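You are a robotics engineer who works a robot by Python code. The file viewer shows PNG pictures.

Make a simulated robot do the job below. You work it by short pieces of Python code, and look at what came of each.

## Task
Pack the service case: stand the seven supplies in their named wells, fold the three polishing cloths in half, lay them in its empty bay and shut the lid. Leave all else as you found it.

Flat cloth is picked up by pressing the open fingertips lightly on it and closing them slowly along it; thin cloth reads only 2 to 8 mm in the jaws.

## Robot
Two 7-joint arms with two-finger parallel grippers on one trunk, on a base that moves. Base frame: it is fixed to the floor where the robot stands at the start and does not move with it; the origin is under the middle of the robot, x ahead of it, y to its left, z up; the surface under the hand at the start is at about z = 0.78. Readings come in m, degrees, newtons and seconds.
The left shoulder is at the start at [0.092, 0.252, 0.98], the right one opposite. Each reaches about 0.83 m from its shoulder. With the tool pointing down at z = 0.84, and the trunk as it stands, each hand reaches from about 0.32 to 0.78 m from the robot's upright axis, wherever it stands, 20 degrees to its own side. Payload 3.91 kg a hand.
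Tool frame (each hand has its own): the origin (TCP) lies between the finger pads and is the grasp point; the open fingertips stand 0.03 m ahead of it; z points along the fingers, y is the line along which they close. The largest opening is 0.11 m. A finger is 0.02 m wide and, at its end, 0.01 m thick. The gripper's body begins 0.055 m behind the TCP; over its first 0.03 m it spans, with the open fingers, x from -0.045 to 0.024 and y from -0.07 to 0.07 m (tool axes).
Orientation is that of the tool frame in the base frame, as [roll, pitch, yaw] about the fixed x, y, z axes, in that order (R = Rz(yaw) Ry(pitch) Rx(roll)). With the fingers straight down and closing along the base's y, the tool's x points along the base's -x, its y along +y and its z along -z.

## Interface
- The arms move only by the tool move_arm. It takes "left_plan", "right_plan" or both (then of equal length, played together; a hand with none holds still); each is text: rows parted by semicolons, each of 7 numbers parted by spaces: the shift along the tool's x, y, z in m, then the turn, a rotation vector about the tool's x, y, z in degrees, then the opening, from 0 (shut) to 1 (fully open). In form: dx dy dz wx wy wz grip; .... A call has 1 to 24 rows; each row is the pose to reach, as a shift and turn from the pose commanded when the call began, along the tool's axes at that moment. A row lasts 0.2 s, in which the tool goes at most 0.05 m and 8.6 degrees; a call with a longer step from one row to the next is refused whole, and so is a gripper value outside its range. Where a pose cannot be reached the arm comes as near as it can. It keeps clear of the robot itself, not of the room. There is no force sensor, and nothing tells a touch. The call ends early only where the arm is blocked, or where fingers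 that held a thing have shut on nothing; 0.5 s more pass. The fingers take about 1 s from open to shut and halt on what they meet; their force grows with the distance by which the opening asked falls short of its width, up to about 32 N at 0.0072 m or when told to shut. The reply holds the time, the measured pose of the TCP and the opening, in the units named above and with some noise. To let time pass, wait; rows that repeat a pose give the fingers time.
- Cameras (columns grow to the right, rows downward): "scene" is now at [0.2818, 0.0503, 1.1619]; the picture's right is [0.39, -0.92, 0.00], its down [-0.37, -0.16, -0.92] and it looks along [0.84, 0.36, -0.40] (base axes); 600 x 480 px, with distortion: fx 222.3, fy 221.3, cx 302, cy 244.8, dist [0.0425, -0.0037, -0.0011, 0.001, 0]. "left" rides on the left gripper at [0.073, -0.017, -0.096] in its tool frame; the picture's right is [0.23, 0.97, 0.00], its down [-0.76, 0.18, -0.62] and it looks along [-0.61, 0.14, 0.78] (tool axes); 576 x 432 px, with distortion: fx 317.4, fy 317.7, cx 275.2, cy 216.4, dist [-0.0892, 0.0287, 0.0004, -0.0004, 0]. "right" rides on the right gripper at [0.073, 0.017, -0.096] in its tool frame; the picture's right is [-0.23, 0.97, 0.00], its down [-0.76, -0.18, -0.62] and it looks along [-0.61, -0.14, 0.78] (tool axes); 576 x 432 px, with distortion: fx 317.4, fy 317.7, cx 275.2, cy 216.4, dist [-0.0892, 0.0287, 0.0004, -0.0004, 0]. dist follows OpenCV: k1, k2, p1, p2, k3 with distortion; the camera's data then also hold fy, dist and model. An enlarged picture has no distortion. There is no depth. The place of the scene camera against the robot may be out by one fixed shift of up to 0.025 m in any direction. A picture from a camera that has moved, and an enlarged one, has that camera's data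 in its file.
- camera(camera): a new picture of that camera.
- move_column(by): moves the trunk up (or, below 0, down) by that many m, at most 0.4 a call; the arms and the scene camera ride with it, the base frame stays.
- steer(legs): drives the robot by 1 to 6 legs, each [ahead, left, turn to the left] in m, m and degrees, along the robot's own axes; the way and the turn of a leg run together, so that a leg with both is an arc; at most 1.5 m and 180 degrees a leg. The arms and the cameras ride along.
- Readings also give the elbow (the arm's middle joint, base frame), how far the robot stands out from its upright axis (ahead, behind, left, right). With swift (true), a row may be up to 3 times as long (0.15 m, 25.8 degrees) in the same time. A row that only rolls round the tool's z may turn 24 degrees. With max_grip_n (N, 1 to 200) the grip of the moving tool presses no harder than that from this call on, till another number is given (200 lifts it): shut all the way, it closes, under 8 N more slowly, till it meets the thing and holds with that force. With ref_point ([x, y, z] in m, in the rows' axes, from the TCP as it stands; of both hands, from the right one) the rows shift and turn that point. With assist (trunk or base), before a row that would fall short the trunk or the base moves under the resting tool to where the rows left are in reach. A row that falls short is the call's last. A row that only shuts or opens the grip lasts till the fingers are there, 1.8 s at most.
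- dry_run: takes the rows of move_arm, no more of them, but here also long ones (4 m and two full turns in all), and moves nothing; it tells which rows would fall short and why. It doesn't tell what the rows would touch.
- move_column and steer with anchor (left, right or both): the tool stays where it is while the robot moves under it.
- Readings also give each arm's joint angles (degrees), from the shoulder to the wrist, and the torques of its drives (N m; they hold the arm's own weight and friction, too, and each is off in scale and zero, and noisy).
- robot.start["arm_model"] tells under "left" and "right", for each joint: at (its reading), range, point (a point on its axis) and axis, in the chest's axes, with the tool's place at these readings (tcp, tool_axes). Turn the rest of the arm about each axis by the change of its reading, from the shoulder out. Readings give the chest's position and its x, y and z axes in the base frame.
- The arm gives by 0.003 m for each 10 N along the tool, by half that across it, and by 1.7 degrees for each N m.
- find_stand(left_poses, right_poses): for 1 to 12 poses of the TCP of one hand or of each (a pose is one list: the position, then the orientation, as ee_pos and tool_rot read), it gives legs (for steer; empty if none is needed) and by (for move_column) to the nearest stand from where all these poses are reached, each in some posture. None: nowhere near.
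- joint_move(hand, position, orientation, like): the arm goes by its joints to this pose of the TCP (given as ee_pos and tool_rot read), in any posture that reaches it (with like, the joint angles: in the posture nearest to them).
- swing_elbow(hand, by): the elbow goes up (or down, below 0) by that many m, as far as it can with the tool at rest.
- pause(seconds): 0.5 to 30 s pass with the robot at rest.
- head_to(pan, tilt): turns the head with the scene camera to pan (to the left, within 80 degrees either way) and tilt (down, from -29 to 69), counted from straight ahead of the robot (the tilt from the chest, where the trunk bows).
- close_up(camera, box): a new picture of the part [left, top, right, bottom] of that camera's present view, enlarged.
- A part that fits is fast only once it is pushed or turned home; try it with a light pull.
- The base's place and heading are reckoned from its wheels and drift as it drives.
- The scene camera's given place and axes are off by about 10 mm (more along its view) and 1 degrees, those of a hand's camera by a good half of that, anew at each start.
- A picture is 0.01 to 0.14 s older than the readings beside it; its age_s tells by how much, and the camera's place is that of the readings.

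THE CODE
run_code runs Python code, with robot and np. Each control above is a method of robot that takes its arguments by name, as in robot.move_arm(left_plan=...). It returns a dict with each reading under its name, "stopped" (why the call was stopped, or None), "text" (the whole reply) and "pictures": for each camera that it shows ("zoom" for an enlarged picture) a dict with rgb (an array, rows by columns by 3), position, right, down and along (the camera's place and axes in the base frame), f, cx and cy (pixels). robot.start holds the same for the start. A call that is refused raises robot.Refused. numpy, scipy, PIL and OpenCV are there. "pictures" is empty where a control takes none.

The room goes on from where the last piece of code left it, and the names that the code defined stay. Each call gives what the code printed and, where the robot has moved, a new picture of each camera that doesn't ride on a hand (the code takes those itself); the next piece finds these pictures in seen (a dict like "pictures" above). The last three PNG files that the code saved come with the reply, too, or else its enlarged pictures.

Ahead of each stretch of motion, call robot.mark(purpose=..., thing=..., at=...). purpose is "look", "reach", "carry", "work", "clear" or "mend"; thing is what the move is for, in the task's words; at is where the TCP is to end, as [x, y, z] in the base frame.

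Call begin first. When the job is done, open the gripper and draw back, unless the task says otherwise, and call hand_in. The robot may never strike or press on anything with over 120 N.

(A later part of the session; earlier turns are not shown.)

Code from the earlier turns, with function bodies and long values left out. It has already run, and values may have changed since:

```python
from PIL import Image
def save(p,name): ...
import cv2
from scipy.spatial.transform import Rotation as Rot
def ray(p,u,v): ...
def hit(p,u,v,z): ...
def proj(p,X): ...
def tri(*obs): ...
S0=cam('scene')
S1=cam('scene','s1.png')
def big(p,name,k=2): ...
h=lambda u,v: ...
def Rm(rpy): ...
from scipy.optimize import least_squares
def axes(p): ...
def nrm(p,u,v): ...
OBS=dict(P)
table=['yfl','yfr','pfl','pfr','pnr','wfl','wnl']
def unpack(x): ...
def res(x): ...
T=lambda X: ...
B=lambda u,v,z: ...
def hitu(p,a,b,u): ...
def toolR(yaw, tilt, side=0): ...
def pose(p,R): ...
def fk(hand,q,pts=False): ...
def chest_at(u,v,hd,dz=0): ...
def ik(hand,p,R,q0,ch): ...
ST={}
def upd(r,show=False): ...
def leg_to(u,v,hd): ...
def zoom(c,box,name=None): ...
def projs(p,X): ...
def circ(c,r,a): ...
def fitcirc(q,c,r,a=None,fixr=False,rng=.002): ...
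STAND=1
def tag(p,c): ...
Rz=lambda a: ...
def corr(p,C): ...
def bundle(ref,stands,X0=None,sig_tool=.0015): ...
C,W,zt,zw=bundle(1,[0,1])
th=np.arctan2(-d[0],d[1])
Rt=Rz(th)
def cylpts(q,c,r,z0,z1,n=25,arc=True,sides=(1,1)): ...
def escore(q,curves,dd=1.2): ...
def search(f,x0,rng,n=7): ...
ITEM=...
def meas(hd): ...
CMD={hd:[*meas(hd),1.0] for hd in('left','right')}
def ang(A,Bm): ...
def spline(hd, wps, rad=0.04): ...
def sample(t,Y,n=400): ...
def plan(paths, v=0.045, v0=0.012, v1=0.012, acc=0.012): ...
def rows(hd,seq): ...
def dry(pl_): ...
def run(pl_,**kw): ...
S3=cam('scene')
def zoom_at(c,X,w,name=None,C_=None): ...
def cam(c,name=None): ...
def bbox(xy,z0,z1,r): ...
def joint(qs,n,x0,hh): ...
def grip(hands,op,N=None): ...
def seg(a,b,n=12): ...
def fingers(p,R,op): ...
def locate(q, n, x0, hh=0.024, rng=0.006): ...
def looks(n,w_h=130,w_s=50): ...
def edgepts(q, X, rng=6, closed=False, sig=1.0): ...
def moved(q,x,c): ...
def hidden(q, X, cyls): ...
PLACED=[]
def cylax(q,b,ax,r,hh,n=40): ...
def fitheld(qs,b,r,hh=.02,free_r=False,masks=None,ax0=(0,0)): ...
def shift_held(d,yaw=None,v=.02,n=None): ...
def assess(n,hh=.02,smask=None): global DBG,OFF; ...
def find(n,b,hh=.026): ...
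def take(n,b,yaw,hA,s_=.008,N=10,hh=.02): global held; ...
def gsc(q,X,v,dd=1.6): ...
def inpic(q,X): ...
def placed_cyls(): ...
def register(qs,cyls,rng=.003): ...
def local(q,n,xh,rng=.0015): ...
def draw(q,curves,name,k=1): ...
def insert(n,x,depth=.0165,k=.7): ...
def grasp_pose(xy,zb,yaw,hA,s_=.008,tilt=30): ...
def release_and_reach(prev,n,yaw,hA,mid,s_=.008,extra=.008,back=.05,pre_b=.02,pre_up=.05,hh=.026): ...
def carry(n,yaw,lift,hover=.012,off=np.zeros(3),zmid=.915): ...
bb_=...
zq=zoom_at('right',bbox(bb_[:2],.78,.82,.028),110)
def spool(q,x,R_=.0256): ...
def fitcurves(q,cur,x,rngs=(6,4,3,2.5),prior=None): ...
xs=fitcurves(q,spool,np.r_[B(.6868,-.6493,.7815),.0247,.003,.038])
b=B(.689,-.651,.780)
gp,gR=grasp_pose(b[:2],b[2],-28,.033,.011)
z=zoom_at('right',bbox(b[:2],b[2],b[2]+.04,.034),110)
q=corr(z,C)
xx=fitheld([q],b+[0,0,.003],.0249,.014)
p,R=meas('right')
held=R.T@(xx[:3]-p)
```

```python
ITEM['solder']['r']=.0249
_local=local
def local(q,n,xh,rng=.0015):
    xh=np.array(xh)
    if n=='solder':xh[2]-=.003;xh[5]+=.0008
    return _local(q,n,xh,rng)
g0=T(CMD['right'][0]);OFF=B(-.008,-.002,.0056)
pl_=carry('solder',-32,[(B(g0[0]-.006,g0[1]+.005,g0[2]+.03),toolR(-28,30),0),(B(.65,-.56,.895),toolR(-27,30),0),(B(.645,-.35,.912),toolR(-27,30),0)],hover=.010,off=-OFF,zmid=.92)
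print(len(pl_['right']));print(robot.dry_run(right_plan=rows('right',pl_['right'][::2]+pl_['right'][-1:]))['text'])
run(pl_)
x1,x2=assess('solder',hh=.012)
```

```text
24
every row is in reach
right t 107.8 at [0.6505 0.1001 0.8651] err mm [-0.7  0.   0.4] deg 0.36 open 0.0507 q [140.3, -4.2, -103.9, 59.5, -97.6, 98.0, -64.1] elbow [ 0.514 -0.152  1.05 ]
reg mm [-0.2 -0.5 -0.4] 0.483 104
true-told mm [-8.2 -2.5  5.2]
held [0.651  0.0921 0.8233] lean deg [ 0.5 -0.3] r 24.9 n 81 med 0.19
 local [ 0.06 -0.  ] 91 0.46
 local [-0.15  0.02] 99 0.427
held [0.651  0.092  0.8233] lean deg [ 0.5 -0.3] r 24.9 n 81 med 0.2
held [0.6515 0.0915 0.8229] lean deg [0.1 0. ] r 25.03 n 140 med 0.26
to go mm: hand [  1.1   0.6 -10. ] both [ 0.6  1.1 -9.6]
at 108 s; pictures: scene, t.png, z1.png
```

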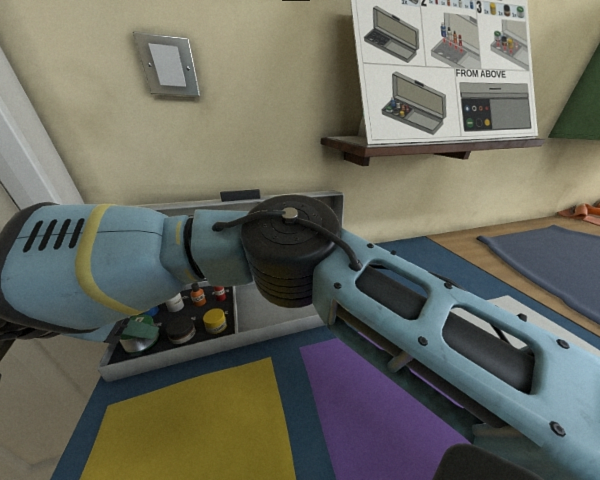

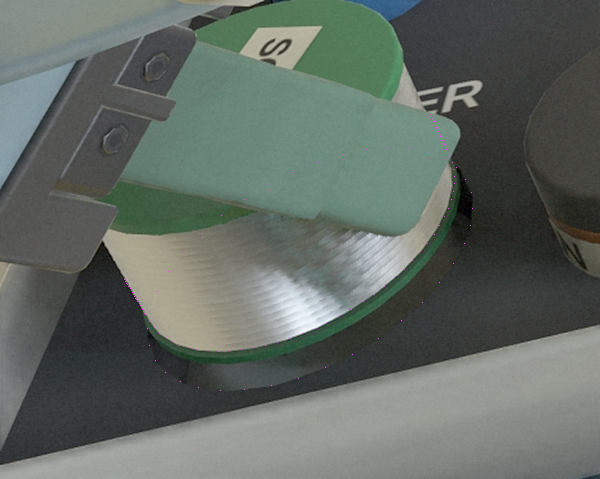

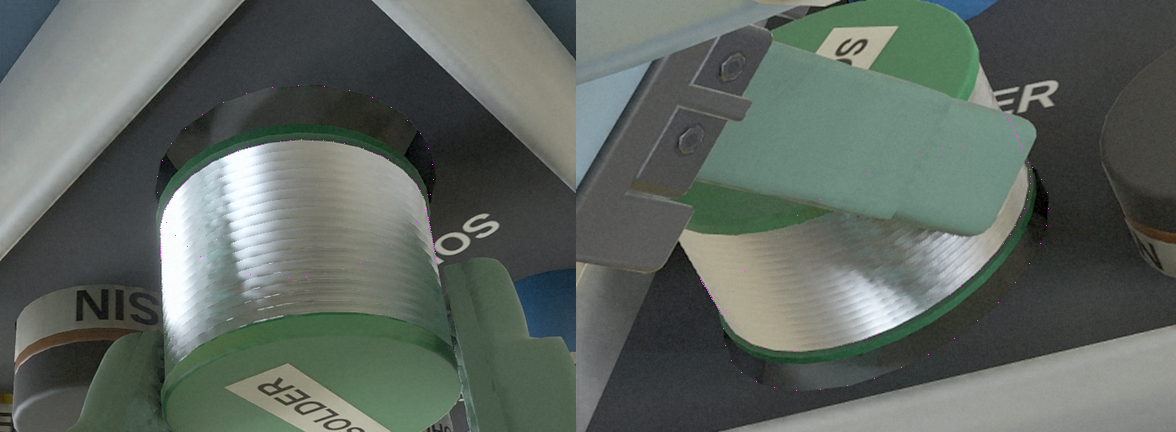

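```python
xx=x1*.2+x2*.8;xx[2]-=.0028
BIAS=B(-.0003,-.0003,.0001)
insert('solder',xx,depth=.016)
```

```text
right t 108.6 at [0.6515 0.1013 0.8598] err mm [ 0.1 -0.1 -0.3] deg 0.36 open 0.0507 q [139.8, -4.4, -104.2, 59.0, -97.9, 97.6, -64.1] elbow [ 0.514 -0.151  1.047]
left to go [-0.4 -0.2 -1.6]
right t 109.9 at [0.6512 0.1016 0.8425] err mm [ 0.1  0.3 -0.1] deg 0.36 open 0.0507 q [138.3, -4.4, -104.9, 59.5, -98.7, 96.4, -63.1] elbow [ 0.515 -0.15   1.038]
torque change [-0.36 -0.64  0.01  0.01 -0.02 -0.08 -0.03]
at 110 s; pictures: scene, z1.png
```

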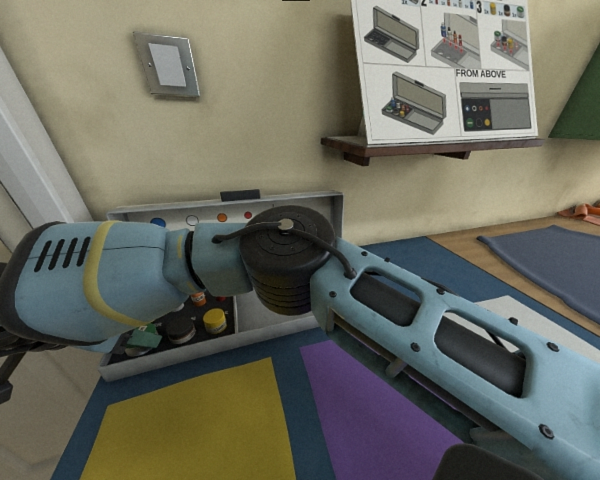

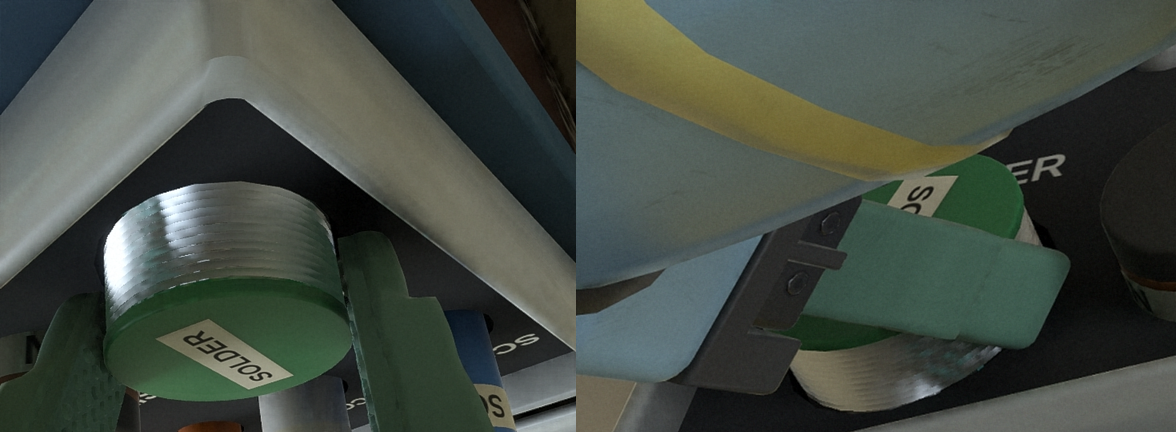

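```python
def Rc(lean=0,fan=0,yaw=-90,turn=0):
    return Rt@Rot.from_euler('z',turn,degrees=True).as_matrix()@Rot.from_euler('y',-lean,degrees=True).as_matrix()@Rot.from_euler('x',fan,degrees=True).as_matrix()@Rot.from_euler('z',yaw,degrees=True).as_matrix()@np.diag([-1.,1,-1])
ch=chest_at(.04,-.29,0)
for hd,sg in(('left',1),('right',-1)):
    q0=np.array(ST[hd+'_joint angles'],float);print(hd)
    for u,v,z,ln in[(.447,-.297,.812,0),(.55,-.25,.96,5),(.74,-.218,.94,25),(.65,-.218,.83,35),(.447,0,.812,0),(.5,0,.96,0),(.447,-.588,.812,0),(.5,-.588,.96,0)]:
        q0,e,el=ik(hd,B(u,v+sg*.098,z),Rc(ln),q0,ch);print(u,v,z,q0.round(),round(e,1),el.round(2))
ez=zoom('scene',[80,340,290,480],'z1.png')
```

```text
left
0.447 -0.297 0.812 [-49. 147.  90. 124.  94. -89.   1.] 6.7 [0.42 0.12 1.  ]
0.55 -0.25 0.96 [-26. 147.  85. 101. 109. -93. -23.] 0.0 [0.39 0.12 1.11]
0.74 -0.218 0.94 [-40. 147.  90.  82.  81. -77. -40.] 27.6 [0.42 0.12 1.05]
0.65 -0.218 0.83 [-42. 140.  77. 109.  62. -71. -13.] 0.0 [0.4  0.15 1.03]
0.447 0 0.812 [-23.  99.  61. 126.  95. -89. -47.] 0.0 [0.2  0.29 1.01]
0.5 0 0.96 [  7. 117.  44. 107. 116. -94. -56.] 0.0 [0.23 0.25 1.12]
0.447 -0.588 0.812 [-57. 147.  90. 126.  82. -52.   5.] 225.9 [0.42 0.12 0.96]
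0.5 -0.588 0.96 [-34. 147.  90. 119. 105. -51.  -2.] 231.8 [0.41 0.12 1.08]
right
0.447 -0.297 0.812 [136.  34. -96. 125. -84.  85.   0.] 0.0 [ 0.42 -0.7   1.03]
0.55 -0.25 0.96 [149.  21. -89.  94. -74.  96. -16.] 0.0 [ 0.43 -0.63  1.1 ]
0.74 -0.218 0.94 [141.   5. -91.  57. -97.  83. -37.] 0.0 [ 0.45 -0.54  1.06]
0.65 -0.218 0.83 [ 134.   17.  -97.   97. -119.   79.   -5.] 0.0 [ 0.45 -0.61  1.01]
0.447 0 0.812 [132. -19. -92.  74. -84.  88.   3.] 0.0 [ 0.43 -0.41  1.01]
0.5 0 0.96 [150. -23. -88.  51. -68.  98. -14.] 0.0 [ 0.4  -0.39  1.1 ]
0.447 -0.588 0.812 [131.  83. -90. 125. -87.  93. -48.] 0.0 [ 0.2  -0.87  0.98]
0.5 -0.588 0.96 [151.  70. -90. 106. -75. 110. -51.] 0.0 [ 0.26 -0.84  1.04]
at 110 s; pictures: z1.png
```

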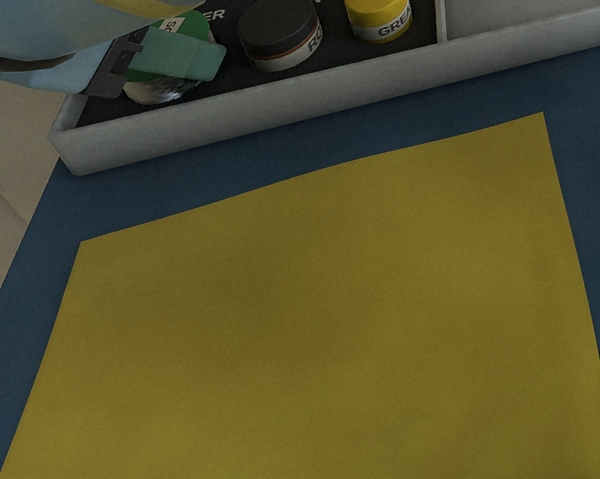

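```python
ch=chest_at(.05,-.16,0)
for hd,sg,q0 in(('left',1,[136,34,-96,125,96,-85,0]),('right',-1,[136,34,-96,125,-84,85,0])):
    q0=np.array(q0,float);print(hd)
    for u,v,z,ln in[(.447,0,.90,0),(.447,0,.812,0),(.5,0,.96,0),(.74,-.218,.94,25),(.65,-.218,.83,35),(.447,-.297,.812,0),(.5,-.28,.96,0)]:
        q0,e,el=ik(hd,B(u,v+sg*.098,z),Rc(ln),q0,ch);print(u,v,z,q0.round(),round(e,1),el.round(2))
PLACED.append('solder')
p,R,_=CMD['right'];op=.0516+.005
tgt=B(.47,.03,.95)
robot.mark(purpose="clear",thing="solder spool",at=tgt.tolist())
grip(['right'],op)
pl_=plan({'right':[(p-R[:,2]*.03,R,op),(p-R[:,2]*.06+[0,0,.005],R,op),(tgt,Rc(turn=23.7),.05)]},v=.04,v0=.01,v1=.012)
dry(pl_)
```

```text
left
0.447 0 0.9 [144.  62. -88. 130. 108. -98. -21.] 0.0 [0.31 0.37 1.04]
0.447 0 0.812 [134.  63. -94. 133.  94. -90. -20.] 0.0 [0.31 0.38 1.  ]
0.5 0 0.96 [ 151.   55.  -88.  114.  112. -103.  -28.] 0.0 [0.34 0.35 1.07]
0.74 -0.218 0.94 [141.   9. -90.  63.  81. -84. -35.] 0.0 [0.46 0.11 1.06]
0.65 -0.218 0.83 [131.  20. -94. 101.  59. -82.  -6.] 0.0 [0.46 0.18 1.  ]
0.447 -0.297 0.812 [134.   8. -93. 108.  96. -86.  10.] 0.0 [0.47 0.11 1.02]
0.5 -0.28 0.96 [148.  10. -86.  93. 112. -96.  -5.] 0.0 [0.45 0.12 1.1 ]
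right
0.447 0 0.9 [144.   4. -88. 101. -72.  90.   7.] 0.0 [ 0.46 -0.41  1.08]
0.447 0 0.812 [136.   4. -95. 104. -82.  84.  10.] 0.0 [ 0.47 -0.4   1.03]
0.5 0 0.96 [149.   3. -87.  86. -68.  96.  -5.] 0.0 [ 0.45 -0.4   1.11]
0.74 -0.218 0.94 [141.  26. -90.  75. -98.  83. -40.] 0.0 [ 0.44 -0.53  1.06]
0.65 -0.218 0.83 [ 131.   39.  -94.  111. -122.   78.  -14.] 0.0 [ 0.42 -0.6   1.  ]
0.447 -0.297 0.812 [134.  59. -94. 133. -85.  89. -16.] 0.0 [ 0.33 -0.68  1.  ]
0.5 -0.28 0.96 [151.  49. -88. 114. -67. 101. -23.] 0.0 [ 0.36 -0.64  1.08]
right t 110.7 at [0.651  0.1006 0.8424] err mm [-0.2 -0.7 -0.2] deg 0.09 open 0.0567 q [138.3, -4.3, -104.9, 59.6, -98.6, 96.6, -62.8] elbow [ 0.515 -0.15   1.038]
12 rows
every row is in reach
at 111 s; pictures: scene
```

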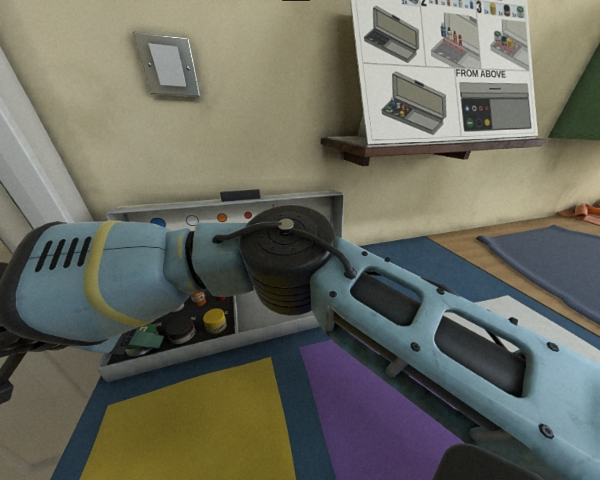

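```python
run(pl_)
def drive(u,v,hd):
    global STAND
    x,y,h0=ST['robot x, y, heading'];r=upd(robot.steer(legs=[leg_to(u,v,hd)]));x1,y1,h1=ST['robot x, y, heading'];STAND+=1
    Q=Rz(np.radians(h1-h0))
    for k in CMD:
        CMD[k][0]=np.array([x1,y1,0])+Q@(CMD[k][0]-np.array([x,y,0]));CMD[k][1]=Q@CMD[k][1]
    print('base',T([x1,y1,0]),h1-np.degrees(th),[(k,(T(meas(k)[0]-CMD[k][0])*1000).round(1)) for k in CMD])
robot.mark(purpose="reach",thing="the polishing cloths",at=B(.50,-.16,.95).tolist())
drive(.05,-.16,0)
upd(robot.head_to(pan=0,tilt=50))
S4=cam('scene');R4=cam('right','r.png')
```

```text
right t 113.6 at [0.469  0.0295 0.9501] err mm [-1.  -0.5  0.1] deg 0.1 open 0.0507 q [148.4, 16.2, -87.0, 100.4, -67.9, 95.0, -4.2] elbow [ 0.544 -0.267  1.102]
base [ 0.0524 -0.1613  0.    ] -0.08478513439443702 [('left', array([-0.5, -0.1,  0. ])), ('right', array([-2.5, -0.4,  0.1]))]
at 117 s; pictures: scene, r.png
```

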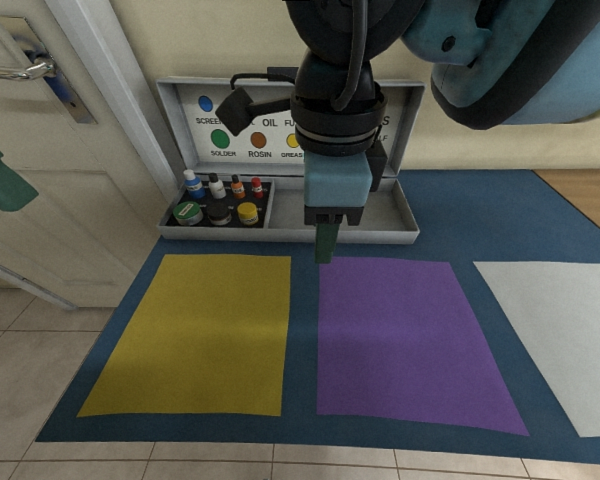

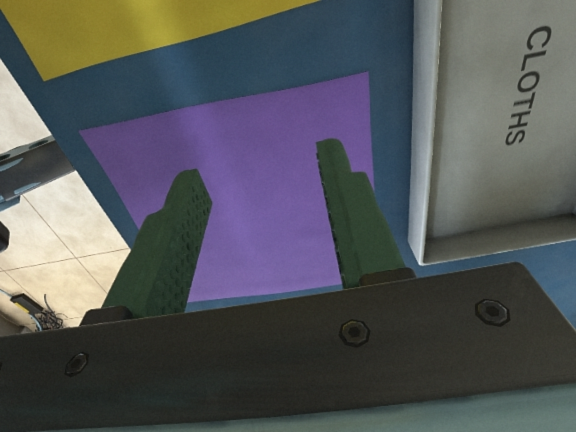

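```python
chk=zoom('scene',[160,155,280,245],'z1.png')
def cmask(q,col):
    hsv=cv2.cvtColor(cv2.GaussianBlur(q['rgb'],(0,0),.8),cv2.COLOR_RGB2HSV).astype(int);H,S_,V=hsv[...,0],hsv[...,1],hsv[...,2]
    return {'y':(H>18)&(H<36)&(S_>130)&(V>45),'p':(H>122)&(H<150)&(S_>60)&(V>35),'w':(S_<45)&(V>110)}[col].astype(np.uint8)
def outline(q,col,seed=None):
    m=cv2.morphologyEx(cmask(q,col),cv2.MORPH_OPEN,np.ones((2,2),np.uint8));cs,_=cv2.findContours(m,cv2.RETR_EXTERNAL,cv2.CHAIN_APPROX_NONE)
    c=max(cs,key=cv2.contourArea) if seed is None else [c for c in cs if cv2.pointPolygonTest(c,tuple(map(float,seed)),False)>0][0]
    return c[:,0].astype(float)
def hits(q,uv,z): return np.array([hit(q,u,v,z) for u,v in uv])
def corner(p,u,v,w=5):
    g=cv2.cvtColor(p['rgb'],cv2.COLOR_RGB2LAB).astype(np.float32);i,j=int(round(v)),int(round(u))
    k=np.argmax([g[max(i-4,0):i+5,max(j-4,0):j+5,k].std() for k in range(3)])
    c=cv2.cornerSubPix(np.ascontiguousarray(g[...,k]),np.array([[[u,v]]],np.float32),(w,w),(-1,-1),(3,40,.01));return tuple(map(float,c[0,0]))
NEW=dict(yfl=[(S4,164,254)],yfr=[(S4,291,256)],ynl=[(S4,77,416),(S1,*h(246,806))],ynr=[(S4,281,415),(R4,43,81),(S1,*h(619,676))],pnl=[(S4,317,414),(R4,79,130),(S1,*h(674,653))],pnr=[(S4,529,435)],pfr=[(S4,449,262)],wfl=[(S4,472,262)],wnl=[(S4,580,437)],pfl=[(R4,369,72)])
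for n,o in NEW.items():
    o=[(p,*corner(p,u,v)) for p,u,v in o];print(n,[np.round(k[1:],1) for k in o]);OBS[n]=OBS.get(n,[])+o
    if n not in table:table.append(n)
OBS['lidTL']+=[(S4,156.5,79.5)];OBS['lidTR']+=[(S4,425,83)];OBS['cfr']+=[(S4,419.5,232),(R4,421,264.5)]
Wold=dict(W);Cold=dict(C)
C,W,zt,zw2=bundle(STAND,[0,1,STAND])
d=W['screen']-W['fuses'];th=np.arctan2(-d[0],d[1]);print(np.degrees(th));Rt=Rz(th)
for n in W:print(n,T(W[n]))
```

```text
yfl [array([164.7, 253.8])]
yfr [array([290.4, 255.7])]
ynl [array([ 75.6, 416.7]), array([121.9, 402.4])]
ynr [array([280.1, 415.8]), array([43.6, 81. ]), array([309.4, 337. ])]
pnl [array([315.7, 413.6]), array([ 78. , 130.3]), array([336. , 326.5])]
pnr [array([529.5, 435.6])]
pfr [array([448.4, 261.6])]
wfl [array([472. , 261.2])]
wnl [array([579.6, 436.6])]
pfl [array([367.7,  70.6])]
rms 0.547288747704378 0.7895774628988128 0.8121448098355109 [-0.0002  0.0002 -0.0002]
{'scene': array([-0.0037, -0.0006, -0.0126, -0.0008, -0.012 , -0.0191,  0.0021,
        0.0041,  0.0198]), 'left': array([ 0.0064, -0.0062,  0.0006,  0.0039,  0.0112, -0.004 ]), 'right': array([ 0.0059, -0.0037,  0.0058, -0.0036, -0.0034,  0.0048]), 'stand0': array([-0.0008, -0.    ,  0.0043]), 'stand1': array([ 0.0034,  0.0006, -0.0088])}
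{('left', np.float64(0.38), np.float64(0.26), np.float64(1.06)): array([-0.0011,  0.0001,  0.0008]), ('right', np.float64(0.45), np.float64(0.25), np.float64(1.13)): array([-0.    ,  0.0003, -0.0019]), ('right', np.float64(0.5), np.float64(-0.01), np.float64(1.13)): array([ 0.0022,  0.0002, -0.0008]), ('right', np.float64(0.53), np.float64(0.04), np.float64(0.95)): array([-0.0008, -0.0003,  0.002 ])}
23.497301089875386
yfl [0.5718 0.1209 0.79  ]
yfr [ 0.5745 -0.1243  0.7892]
pfl [ 0.5768 -0.1794  0.7897]
pfr [ 0.5684 -0.4233  0.7898]
pnr [ 0.3231 -0.4137  0.7898]
wfl [ 0.5717 -0.467   0.7899]
wnl [ 0.3257 -0.4685  0.7899]
grease [ 0.6555 -0.0325  0.8121]
rosin [0.6556 0.0273 0.8121]
fuses [ 0.7339 -0.0392  0.8122]
oil [0.7339 0.0047 0.8122]
cfr [ 0.6143 -0.3704  0.824 ]
solder [0.6558 0.0922 0.8121]
alcohol [0.7339 0.0516 0.8122]
screen [0.7339 0.1013 0.8122]
t_alc [ 0.601  -0.4863  0.8596]
t_scr [ 0.5993 -0.5794  0.864 ]
t_sol [ 0.6816 -0.6425  0.8295]
t_fus [ 0.7094 -0.492   0.8499]
t_ros [ 0.7775 -0.5339  0.8301]
t_gre [ 0.8213 -0.6141  0.8339]
t_oil [ 0.789  -0.6956  0.8557]
hingeL [0.7928 0.0115 0.8267]
hingeR [ 0.7922 -0.2435  0.8262]
lidTL [0.8285 0.1387 1.003 ]
lidTR [ 0.8145 -0.3647  1.0066]
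latchL [ 0.8368 -0.0723  1.0248]
latchR [ 0.8366 -0.1583  1.0252]
ynl [0.3263 0.1192 0.7893]
ynr [ 0.3292 -0.1257  0.7893]
pnl [ 0.3321 -0.1694  0.7895]
at 117 s; pictures: z1.png
```

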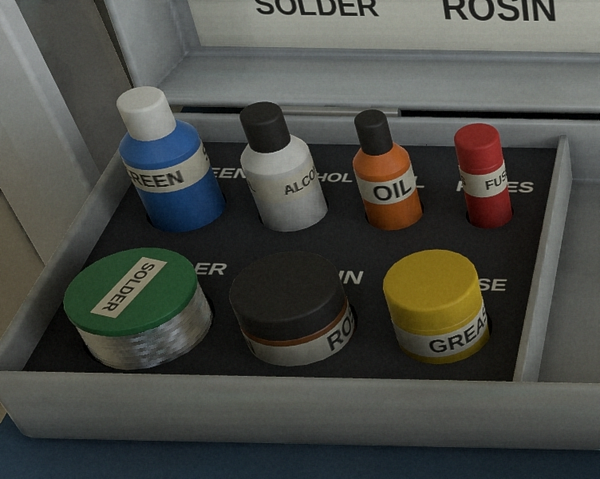

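```python
def chest(): return np.array(ST['chest position']),np.array(ST['chest axes']).T
tl=B(.452,.098,.94)
qt,e,el=ik('left',tl,Rc(),np.array([144,62,-88,130,108,-98,-21.]),chest());print(qt.round(),e,el)
q0=np.array(ST['left_joint angles']);cp,cR=chest()
for t in np.linspace(0,1,9):
    p,R,o=fk('left',q0+(qt-q0)*t,True);print(T(cp+cR@p).round(2),T(cp+cR@o[3]).round(2),T(cR@R[:,2]).round(2))
```

```text
[ 148.   60.  -85.  126.  113. -102.  -21.] 0.00036705058374964417 [0.3195 0.3659 1.0532]
[0.44 0.1  1.06] [0.22 0.32 1.21] [ 0.01 -0.   -1.  ]
[0.42 0.18 1.06] [0.16 0.36 1.18] [ 0.07 -0.06 -1.  ]
[0.41 0.23 1.04] [0.13 0.39 1.13] [ 0.11 -0.16 -0.98]
[0.4  0.25 1.01] [0.12 0.41 1.07] [ 0.11 -0.27 -0.96]
[0.41 0.24 0.97] [0.14 0.42 1.02] [ 0.09 -0.36 -0.93]
[0.42 0.2  0.95] [0.18 0.42 0.99] [ 0.03 -0.39 -0.92]
[0.44 0.16 0.94] [0.23 0.41 0.98] [-0.02 -0.35 -0.94]
[0.45 0.12 0.94] [0.28 0.39 1.01] [-0.04 -0.21 -0.98]
[0.45 0.1  0.94] [0.32 0.37 1.05] [-0. -0. -1.]
at 117 s; pictures: none, as the robot has not moved
```

```python
robot.mark(purpose="reach",thing="yellow polishing cloth",at=B(.45,.098,.815).tolist())
ps=pose(tl,Rc())
r=upd(robot.joint_move(hand='left',position=ps[:3],orientation=ps[3:],like=[float(a) for a in qt]))
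print(ST['left_joint angles'],T(meas('left')[0]),ang(meas('left')[1],Rc()))
CMD['left']=[tl,Rc(),1.0]
L5=cam('left','l.png');R5=cam('right')
pl_=plan({'left':[(B(.455,.098,.865),Rc(),.05)],'right':[(B(.455,-.102,.865),Rc(),.05)]},v=.035)
dry(pl_)
```

```text
[146.4, 60.2, -82.4, 126.4, 112.8, -103.4, -20.4] [0.4522 0.0986 0.94  ] 0.22602397601999952
6 rows
every row is in reach
at 122 s; pictures: scene, l.png
```

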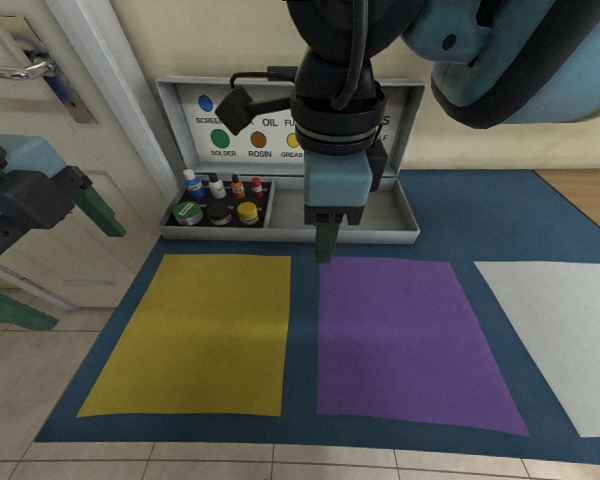

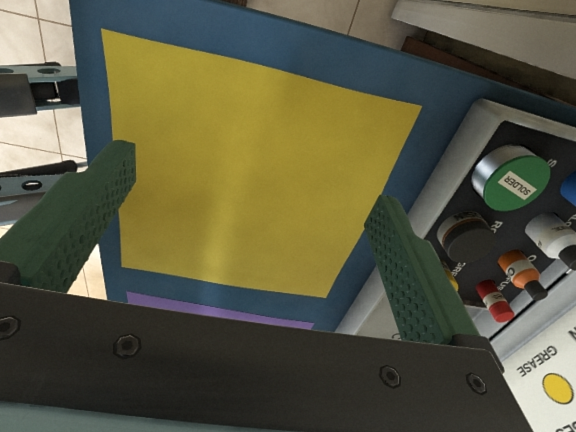

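```python
def pnp(p,pts,rot_sig=.02,rot0=np.zeros(3)):
    q=corr(p,C);t,R=p['tool'];tip=t+R[:,2]*.03
    X=np.array([W[n] if isinstance(n,str) else n for n,_ in pts]);X[:,2]=[zt if (isinstance(n,str) and n in table) else x[2] for (n,_),x in zip(pts,X)];uv=np.array([u for _,u in pts])
    f=lambda x:np.r_[(projs(moved(q,x,tip),X)-uv).ravel()/.6,(x[3:]-rot0)/rot_sig]
    so=least_squares(f,np.zeros(6),x_scale=.001);cov=np.linalg.inv(so.jac.T@so.jac);sd=np.sqrt(np.diag(cov))
    print(p['cam'],'true-told mm',(T(so.x[:3])*1000).round(1),'deg',np.degrees(T(so.x[3:])).round(2),'sd',(sd[:3]*1000).round(1),np.degrees(sd[3:]).round(2),'res',(so.fun[:-3]*.6).round(1))
    return so.x
def autopts(p,names,x=np.zeros(6),w=7):
    q=moved(corr(p,C),x,p['tool'][0]);out=[]
    for n in names:
        uv=projs(q,W[n])[0]
        if not inpic(q,np.array([W[n]]))[0]:continue
        m=cmask(p,n[0]);cs,_=cv2.findContours(m,cv2.RETR_EXTERNAL,cv2.CHAIN_APPROX_NONE);c=np.vstack([k[:,0] for k in cs if len(k)>30]).astype(float)
        cen=np.mean([W[n[0]+k] for k in('fl','fr','nl','nr') if n[0]+k in W],0);d=uv-projs(q,W[n]+(cen-W[n])*.2)[0];d/=np.linalg.norm(d)
        c=c[np.linalg.norm(c-uv,axis=1)<25]
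        if len(c)==0:continue
        k=c[np.argmax(c@d)];out.append((n,corner(p,*k,w=4)))
    return out
pts=autopts(L5,['yfl','yfr','ynl','ynr','pfl','pnl']);print(pts);xl=pnp(L5,pts)
pts=autopts(R5,['ynr','pfl','pnl']);print(pts);xr_=pnp(R5,pts+[('cfr',(421,264.5))])
run(pl_)
L6=cam('left');R6=cam('right');Image.fromarray(np.hstack([L6['rgb'],R6['rgb']])).save('z1.png')
```

```text
[('yfl', (421.73431396484375, 105.72801208496094)), ('yfr', (325.27374267578125, 297.66119384765625)), ('ynl', (100.51567840576172, 27.682146072387695)), ('ynr', (121.03990173339844, 266.31707763671875)), ('pfl', (313.9053955078125, 322.7439880371094)), ('pnl', (125.84984588623047, 290.93865966796875))]
left true-told mm [-3.6 -3.3  5.3] deg [ 0.67  0.22 -0.36] sd [0.8 0.6 0.6] [0.17 0.24 0.1 ] res [ 0.2 -0.2 -0.1 -0.  -0.   0.   0.2  0.3 -0.6  0.1  0.2 -0.1]
[('ynr', (43.55450439453125, 80.90814208984375)), ('pfl', (367.2027893066406, 71.11182403564453)), ('pnl', (77.42530059814453, 129.7906036376953))]
right true-told mm [-0.7 -0.2  2.4] deg [ 0.15 -0.02  0.1 ] sd [1.6 1.8 1.2] [0.83 0.43 0.21] res [-0.2 -0.1 -0.  -0.   0.3  0.2 -0.   0. ]
left t 124.0 at [0.4547 0.0981 0.8645] err mm [-0.3  0.1 -0.5] deg 0.23 open 0.0501 q [138.4, 62.3, -88.0, 131.2, 102.2, -95.8, -20.4] elbow [0.32  0.373 1.018]
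right t 124.0 at [ 0.4518 -0.102   0.8652] err mm [-3.2  0.   0.2] deg 0.25 open 0.0507 q [142.3, 4.8, -91.8, 103.7, -75.1, 86.1, 8.2] elbow [ 0.468 -0.409  1.069]
at 124 s; pictures: scene, z1.png
```

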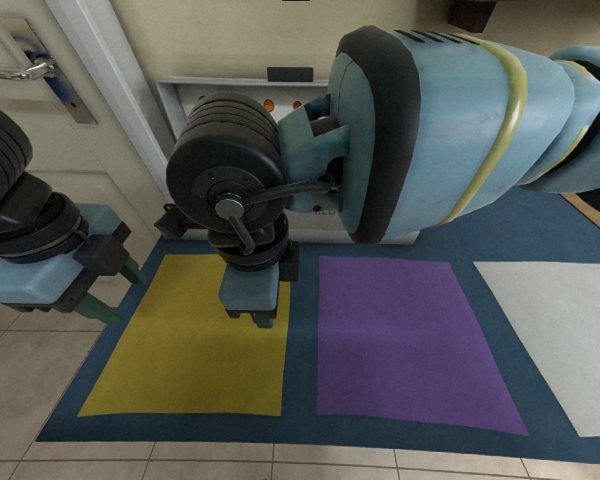

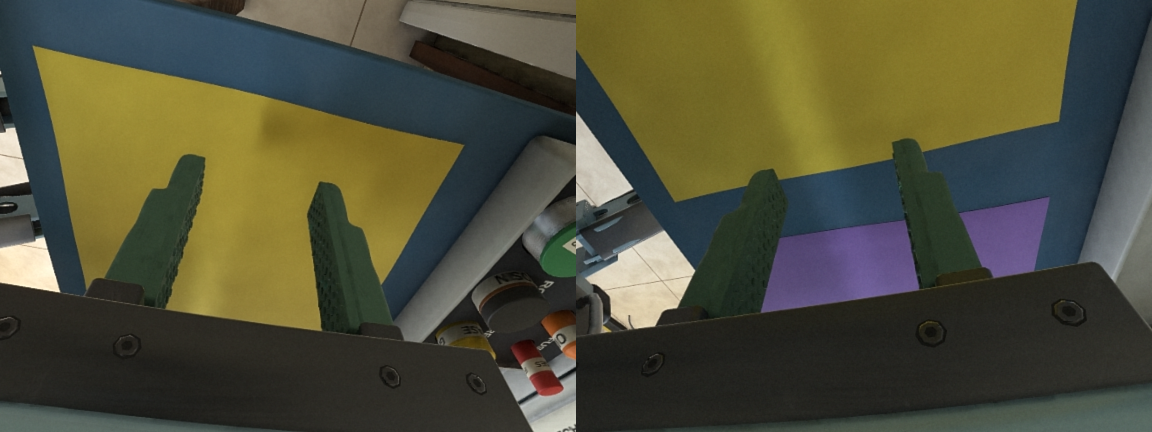

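```python
for k in CMD:CMD[k][0]=meas(k)[0]
pl6=autopts(L6,['yfl','ynl'],xl);xl6=pnp(L6,pl6,rot_sig=.004,rot0=xl[3:])
pr6=autopts(R6,['yfr','ynr','pfl'],xr_);xr6=pnp(R6,pr6,rot_sig=.008,rot0=xr_[3:])
print(pl6,pr6)
q=corr(S4,C);o=hits(q,outline(q,'y'),zt)@Rt
for v in np.linspace(-.115,.11,10):
    m=np.abs(o[:,1]-v)<.003;print(round(v,3),o[m,0].min().round(4),o[m,0].max().round(4),((o[m,0].min()+o[m,0].max())/2).round(4))
print(ST['left_joint torques'],ST['right_joint torques'])
```

```text
left true-told mm [-3.5 -3.2  6.9] deg [ 0.67  0.22 -0.36] sd [0.5 0.4 0.4] [0.23 0.22 0.11] res [ 0. -0. -0.  0.]
right true-told mm [-1.8 -0.6  4.8] deg [0.1  0.   0.22] sd [0.9 0.6 0.5] [0.43 0.33 0.23] res [ 0.  -0.2  0.   0.  -0.1  0.1]
[('yfl', (463.8663024902344, 144.7604522705078)), ('ynl', (31.84063148498535, 45.19929122924805))] [('yfr', (482.5084228515625, 120.98273468017578)), ('ynr', (98.61750030517578, 201.72129821777344)), ('pfl', (472.88128662109375, 196.5296173095703))]
-0.115 0.3291 0.5692 0.4491
-0.09 0.3296 0.5685 0.4491
-0.065 0.3302 0.5678 0.449
-0.04 0.3298 0.5695 0.4497
-0.015 0.3296 0.5713 0.4505
0.01 0.3295 0.5707 0.4501
0.035 0.3304 0.57 0.4502
0.06 0.3294 0.5669 0.4481
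0.085 0.3285 0.5662 0.4473
0.11 0.3267 0.5656 0.4461
[11.69, -1.12, 6.87, -1.64, 0.12, -0.09, 0.04] [15.72, 2.23, 8.8, -2.06, 0.05, 0.03, -0.01]
at 124 s; pictures: none, as the robot has not moved
```

```python
HANDS=('left','right')
def torq(n=4):
    o={k:[] for k in HANDS}
    for i in range(n):
        upd(robot.close_up(camera='scene',box=[0,0,100,80]))
        for k in HANDS:o[k].append(ST[k+'_joint torques'])
    return {k:np.mean(o[k],0) for k in HANDS}
def jac(hd):
    q=np.array(ST[hd+'_joint angles'],float);cp,cR=chest();p0,R0_=fk(hd,q);J=np.zeros((6,7))
    for i in range(7):
        d=np.zeros(7);d[i]=.01;p,R=fk(hd,q+d);J[:3,i]=Rt.T@cR@(p-p0);J[3:,i]=Rt.T@cR@Rot.from_matrix(R@R0_.T).as_rotvec()
    return J/np.radians(.01)
def force(t1,t0):
    out={}
    for k in HANDS:
        J=jac(k);d=t1[k]-t0[k];w=1/np.array([.4,.4,.25,.25,.08,.08,.05])
        fz=-np.sum(J[2]*d*w*w)/np.sum(J[2]**2*w*w)
        A=np.vstack([J.T*w[:,None],np.diag([.3,.3,.01,1,1,3])]);F=-np.linalg.lstsq(A,np.r_[d*w,np.zeros(6)],rcond=None)[0]
        print(k,'dtau',d.round(2),'Fz',round(fz,1),'wrench',F.round(2));out[k]=fz
    return out
QL=Rot.from_rotvec(-xl6[3:]).as_matrix();QR=Rot.from_rotvec(-xr6[3:]).as_matrix()
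RP={'left':QL@Rc(),'right':QR@Rc()}
PP={'left':np.array([.4525,.1005]),'right':np.array([.4536,-.102])}
def press(zl,zr,op=.05,n=1,**kw):
    z={'left':zl+.03,'right':zr+.03}
    return run({k:[(B(*PP[k],z[k]),RP[k],op/.11)]*n for k in HANDS},**kw)
run(plan({k:[(B(*PP[k],.787+.03),RP[k],.05)] for k in HANDS},v=.02,v0=.012,v1=.005,acc=.008),max_grip_n=200)
t0=torq();print(t0)
press(.7815,.782);t1=torq();force(t1,t0)
a=cam('left');b=cam('right');Image.fromarray(np.hstack([a['rgb'],b['rgb']])).save('z1.png')
```

```text
left t 125.2 at [0.4522 0.0998 0.8171] err mm [-0.3 -0.7  0.1] deg 0.27 open 0.0501 q [132.2, 64.2, -90.6, 133.5, 94.6, -90.6, -20.7] elbow [0.314 0.378 0.997]
right t 125.2 at [ 0.4536 -0.103   0.8168] err mm [-0.  -1.  -0.2] deg 0.35 open 0.0507 q [138.8, 4.4, -96.7, 104.9, -79.9, 81.7, 9.7] elbow [ 0.473 -0.407  1.047]
{'left': array([11.47,  0.42,  6.77, -0.31, -0.04,  0.07,  0.02]), 'right': array([16.54,  1.27,  8.78, -1.4 ,  0.1 ,  0.03,  0.02])}
left t 125.8 at [0.453  0.1002 0.8124] err mm [ 0.5 -0.3  0.9] deg 0.35 open 0.0501 q [131.6, 64.3, -90.9, 133.5, 93.7, -90.2, -20.8] elbow [0.313 0.379 0.995]
right t 125.8 at [ 0.4541 -0.103   0.8125] err mm [ 0.5 -1.   0.5] deg 0.35 open 0.0507 q [138.4, 4.4, -97.1, 104.9, -80.4, 81.4, 9.7] elbow [ 0.473 -0.407  1.045]
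left dtau [-0.12 -0.65  0.02 -0.52  0.15 -0.16  0.  ] Fz 0.0 wrench [-2.31  1.4  -0.82 -0.36 -0.63  0.01]
right dtau [-1.58 -0.69 -0.74 -0.12 -0.08  0.04 -0.01] Fz 3.0 wrench [-0.61 -2.04  3.15  0.39 -0.05 -0.01]
at 126 s; pictures: scene, z1.png
```

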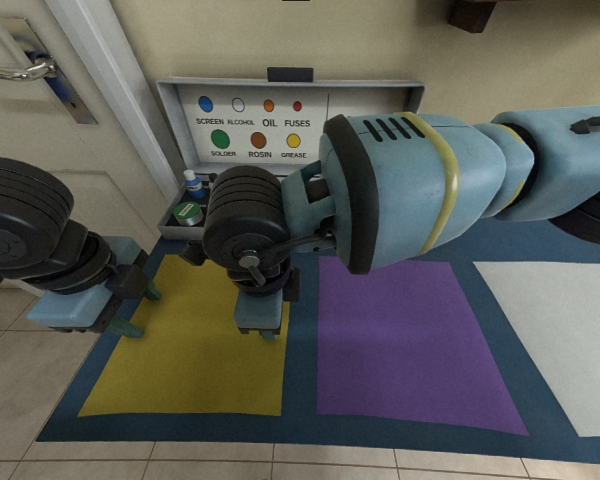

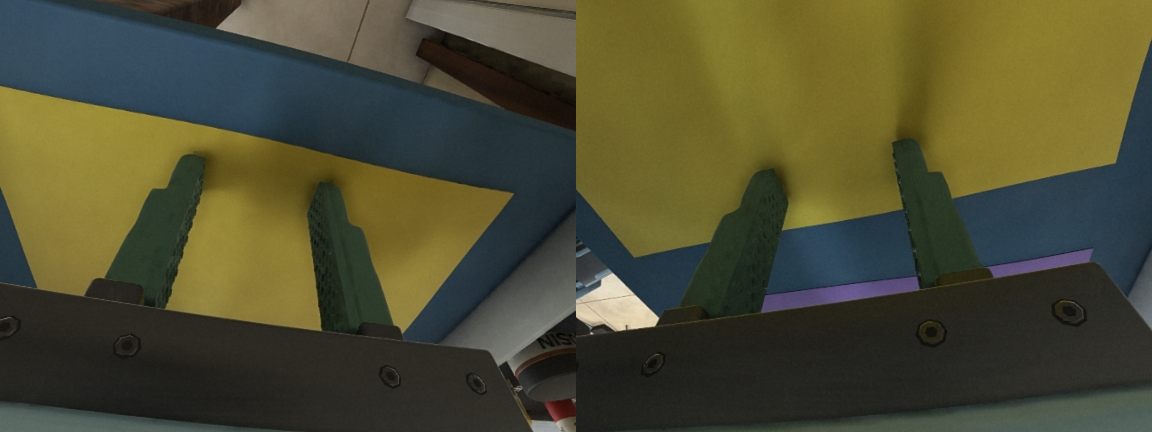

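```python
press(.779,.781);t2=torq();force(t2,t0)
```

```text
left t 126.3 at [0.4528 0.1002 0.811 ] err mm [ 0.3 -0.3  2. ] deg 0.32 open 0.0501 q [131.3, 64.3, -91.0, 133.5, 93.4, -90.1, -20.8] elbow [0.314 0.379 0.994]
right t 126.3 at [ 0.4541 -0.1031  0.8124] err mm [ 0.5 -1.1  1.4] deg 0.31 open 0.0507 q [138.3, 4.4, -97.1, 104.8, -80.3, 81.4, 9.6] elbow [ 0.473 -0.408  1.044]
left dtau [-1.91 -0.89 -1.3   0.07  0.12 -0.01 -0.06] Fz 5.2 wrench [-1.21  2.11  4.85 -0.35 -0.34  0.06]
right dtau [-2.21 -0.78 -1.68  0.33 -0.03 -0.01 -0.04] Fz 5.8 wrench [ 0.08 -1.12  5.87  0.19  0.02 -0.04]
at 126 s; pictures: scene, 271_zoom.png, 272_zoom.png, 273_zoom.png
```

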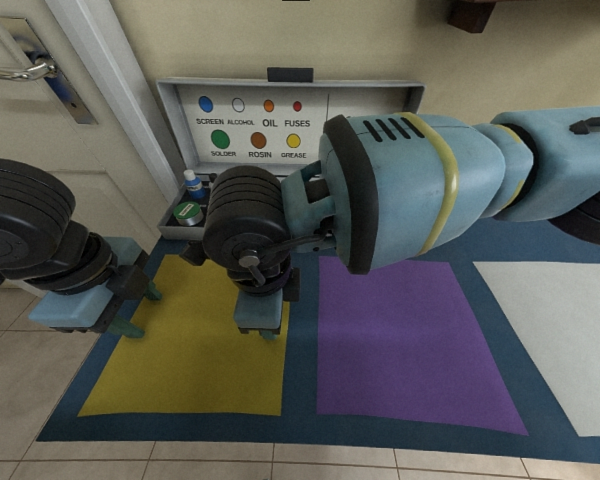

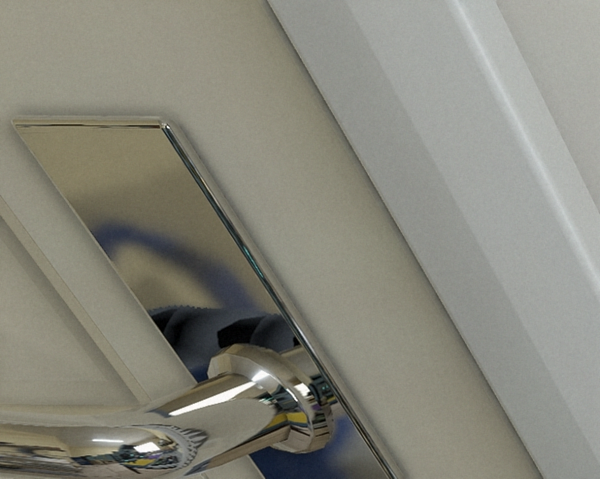

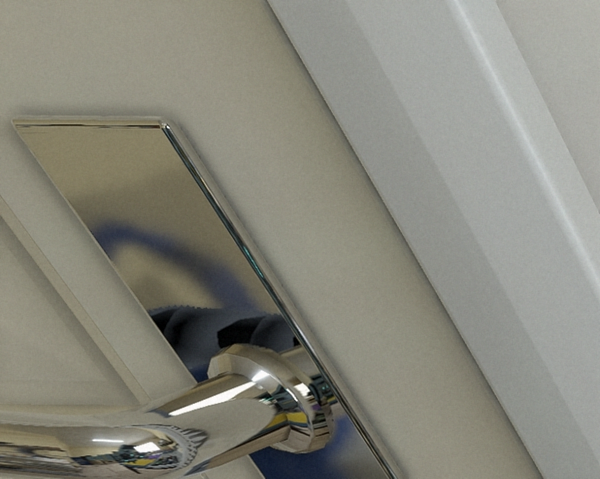

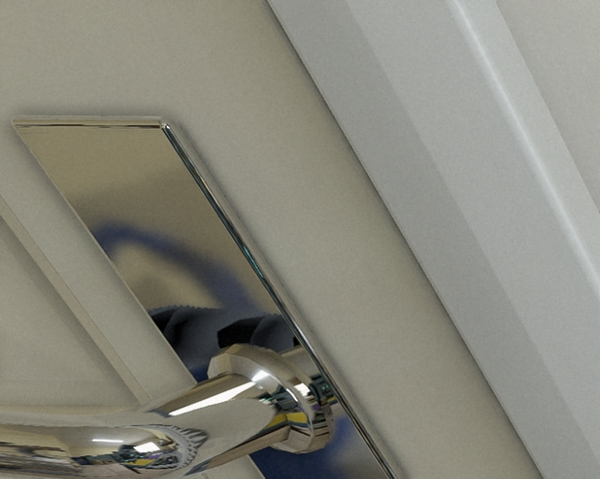

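```python
def both_pics(name='z1.png'):
    a=cam('left');b=cam('right');Image.fromarray(np.hstack([a['rgb'],b['rgb']])).save(name);return a,b
def pinch(op0=.05,n=11):
    return run({k:[(CMD[k][0],CMD[k][1],g/.11) for g in list(np.linspace(op0,0,n+1)[1:])+[0]] for k in HANDS})
robot.mark(purpose="work",thing="yellow polishing cloth (pinch its middle line to fold it)",at=CMD['left'][0].tolist())
pinch()
L7,R7=both_pics();S7=cam('scene')
q=corr(S7,C);o=hits(q,outline(q,'y'),zt)@Rt
for v in np.linspace(-.115,.11,10):
    m=np.abs(o[:,1]-v)<.003
    if m.any():print(round(v,3),o[m,0].min().round(4),o[m,0].max().round(4),((o[m,0].min()+o[m,0].max())/2).round(4))
```

```text
left t 131.1 at [0.4523 0.0998 0.8109] err mm [-0.2 -0.7  1.9] deg 0.29 open 0.0021 q [131.3, 64.0, -90.9, 133.5, 93.5, -90.4, -20.3] elbow [0.315 0.378 0.994]
right t 131.1 at [ 0.4538 -0.1025  0.8123] err mm [ 0.2 -0.5  1.3] deg 0.15 open 0.0018 q [138.3, 4.3, -97.0, 104.8, -80.4, 81.5, 9.5] elbow [ 0.473 -0.406  1.044]
-0.115 0.3336 0.4294 0.3815
-0.09 0.3351 0.4288 0.382
-0.065 0.3366 0.4238 0.3802
-0.04 0.3373 0.5016 0.4194
-0.015 0.3371 0.5277 0.4324
0.01 0.3379 0.5493 0.4436
0.035 0.3398 0.5488 0.4443
0.06 0.3407 0.5503 0.4455
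0.085 0.3407 0.5498 0.4453
0.11 0.3398 0.5492 0.4445
at 131 s; pictures: scene, z1.png
```

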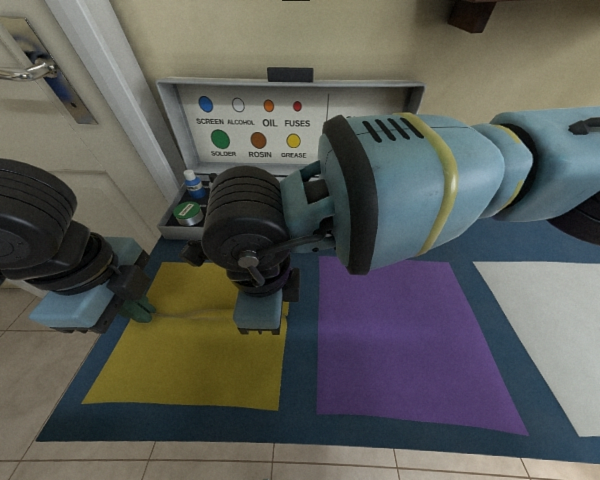

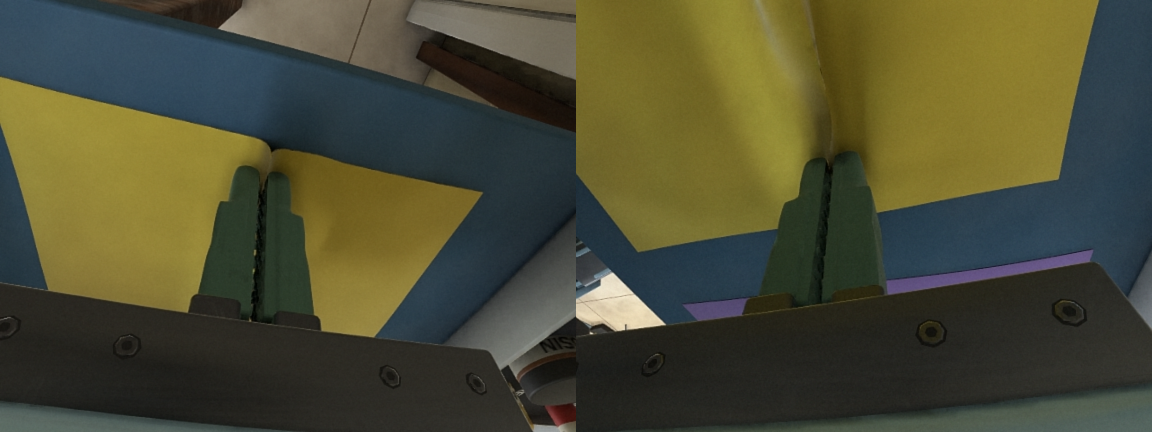

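```python
def tipframe(p,uv):
    q=corr(p,C);t,R=p['tool'];tip=t+R[:,2]*.03;return T(hit(q,*corner(p,*uv,w=4),tip[2])-tip)
print('left far',tipframe(L7,(482.5,192)),'right far',tipframe(R7,(483,180)),'right near',tipframe(R7,(61,251)))
q=corr(S7,C)
for uv in[(82,404),(278,410),(160,262)]:print(T(hit(q,*corner(S7,*uv),zt)))
a=zoom('left',[190,100,340,212]);b=zoom('right',[170,90,320,202]);Image.fromarray(np.hstack([a['rgb'],b['rgb']])).save('z1.png')
zoom('scene',[120,270,300,414],'z2.png');
```

```text
left far [0.1053 0.0226 0.    ] right far [ 0.0987 -0.0248  0.    ] right near [-0.1191 -0.0195  0.    ]
[0.3383 0.1222 0.7896]
[ 0.3335 -0.122   0.7896]
[0.5547 0.1187 0.7896]
at 131 s; pictures: z1.png, z2.png
```

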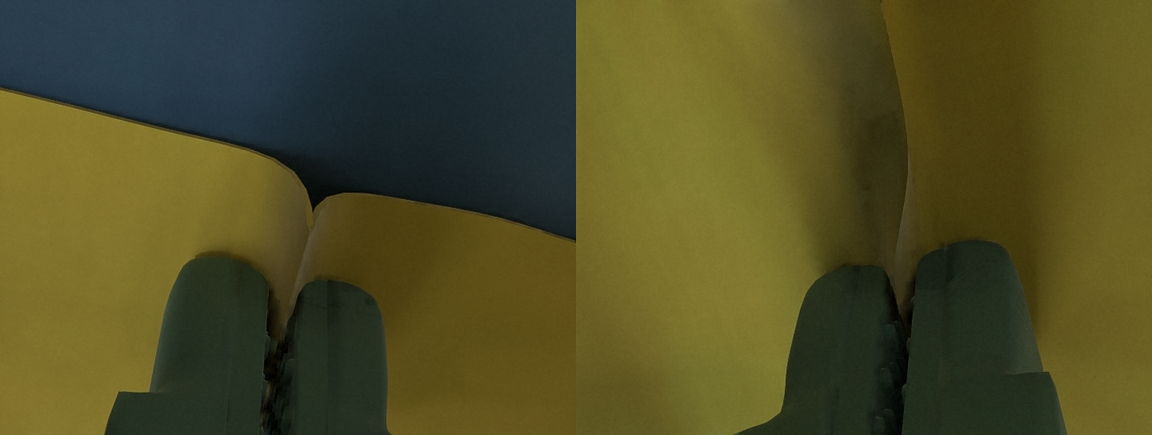

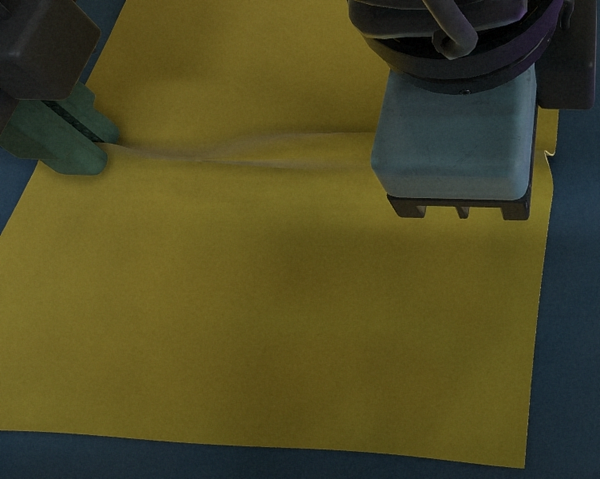

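```python
bz=zoom('scene',[420,0,520,80],'z1.png')
Image.fromarray(S3['rgb'][120:180,310:390]).resize((960,720),Image.BICUBIC).save('z2.png')
Image.fromarray(S0['rgb'][160:220,410:490]).resize((960,720),Image.BICUBIC).save('z3.png')
```

```text
at 131 s; pictures: z1.png, z2.png, z3.png
```

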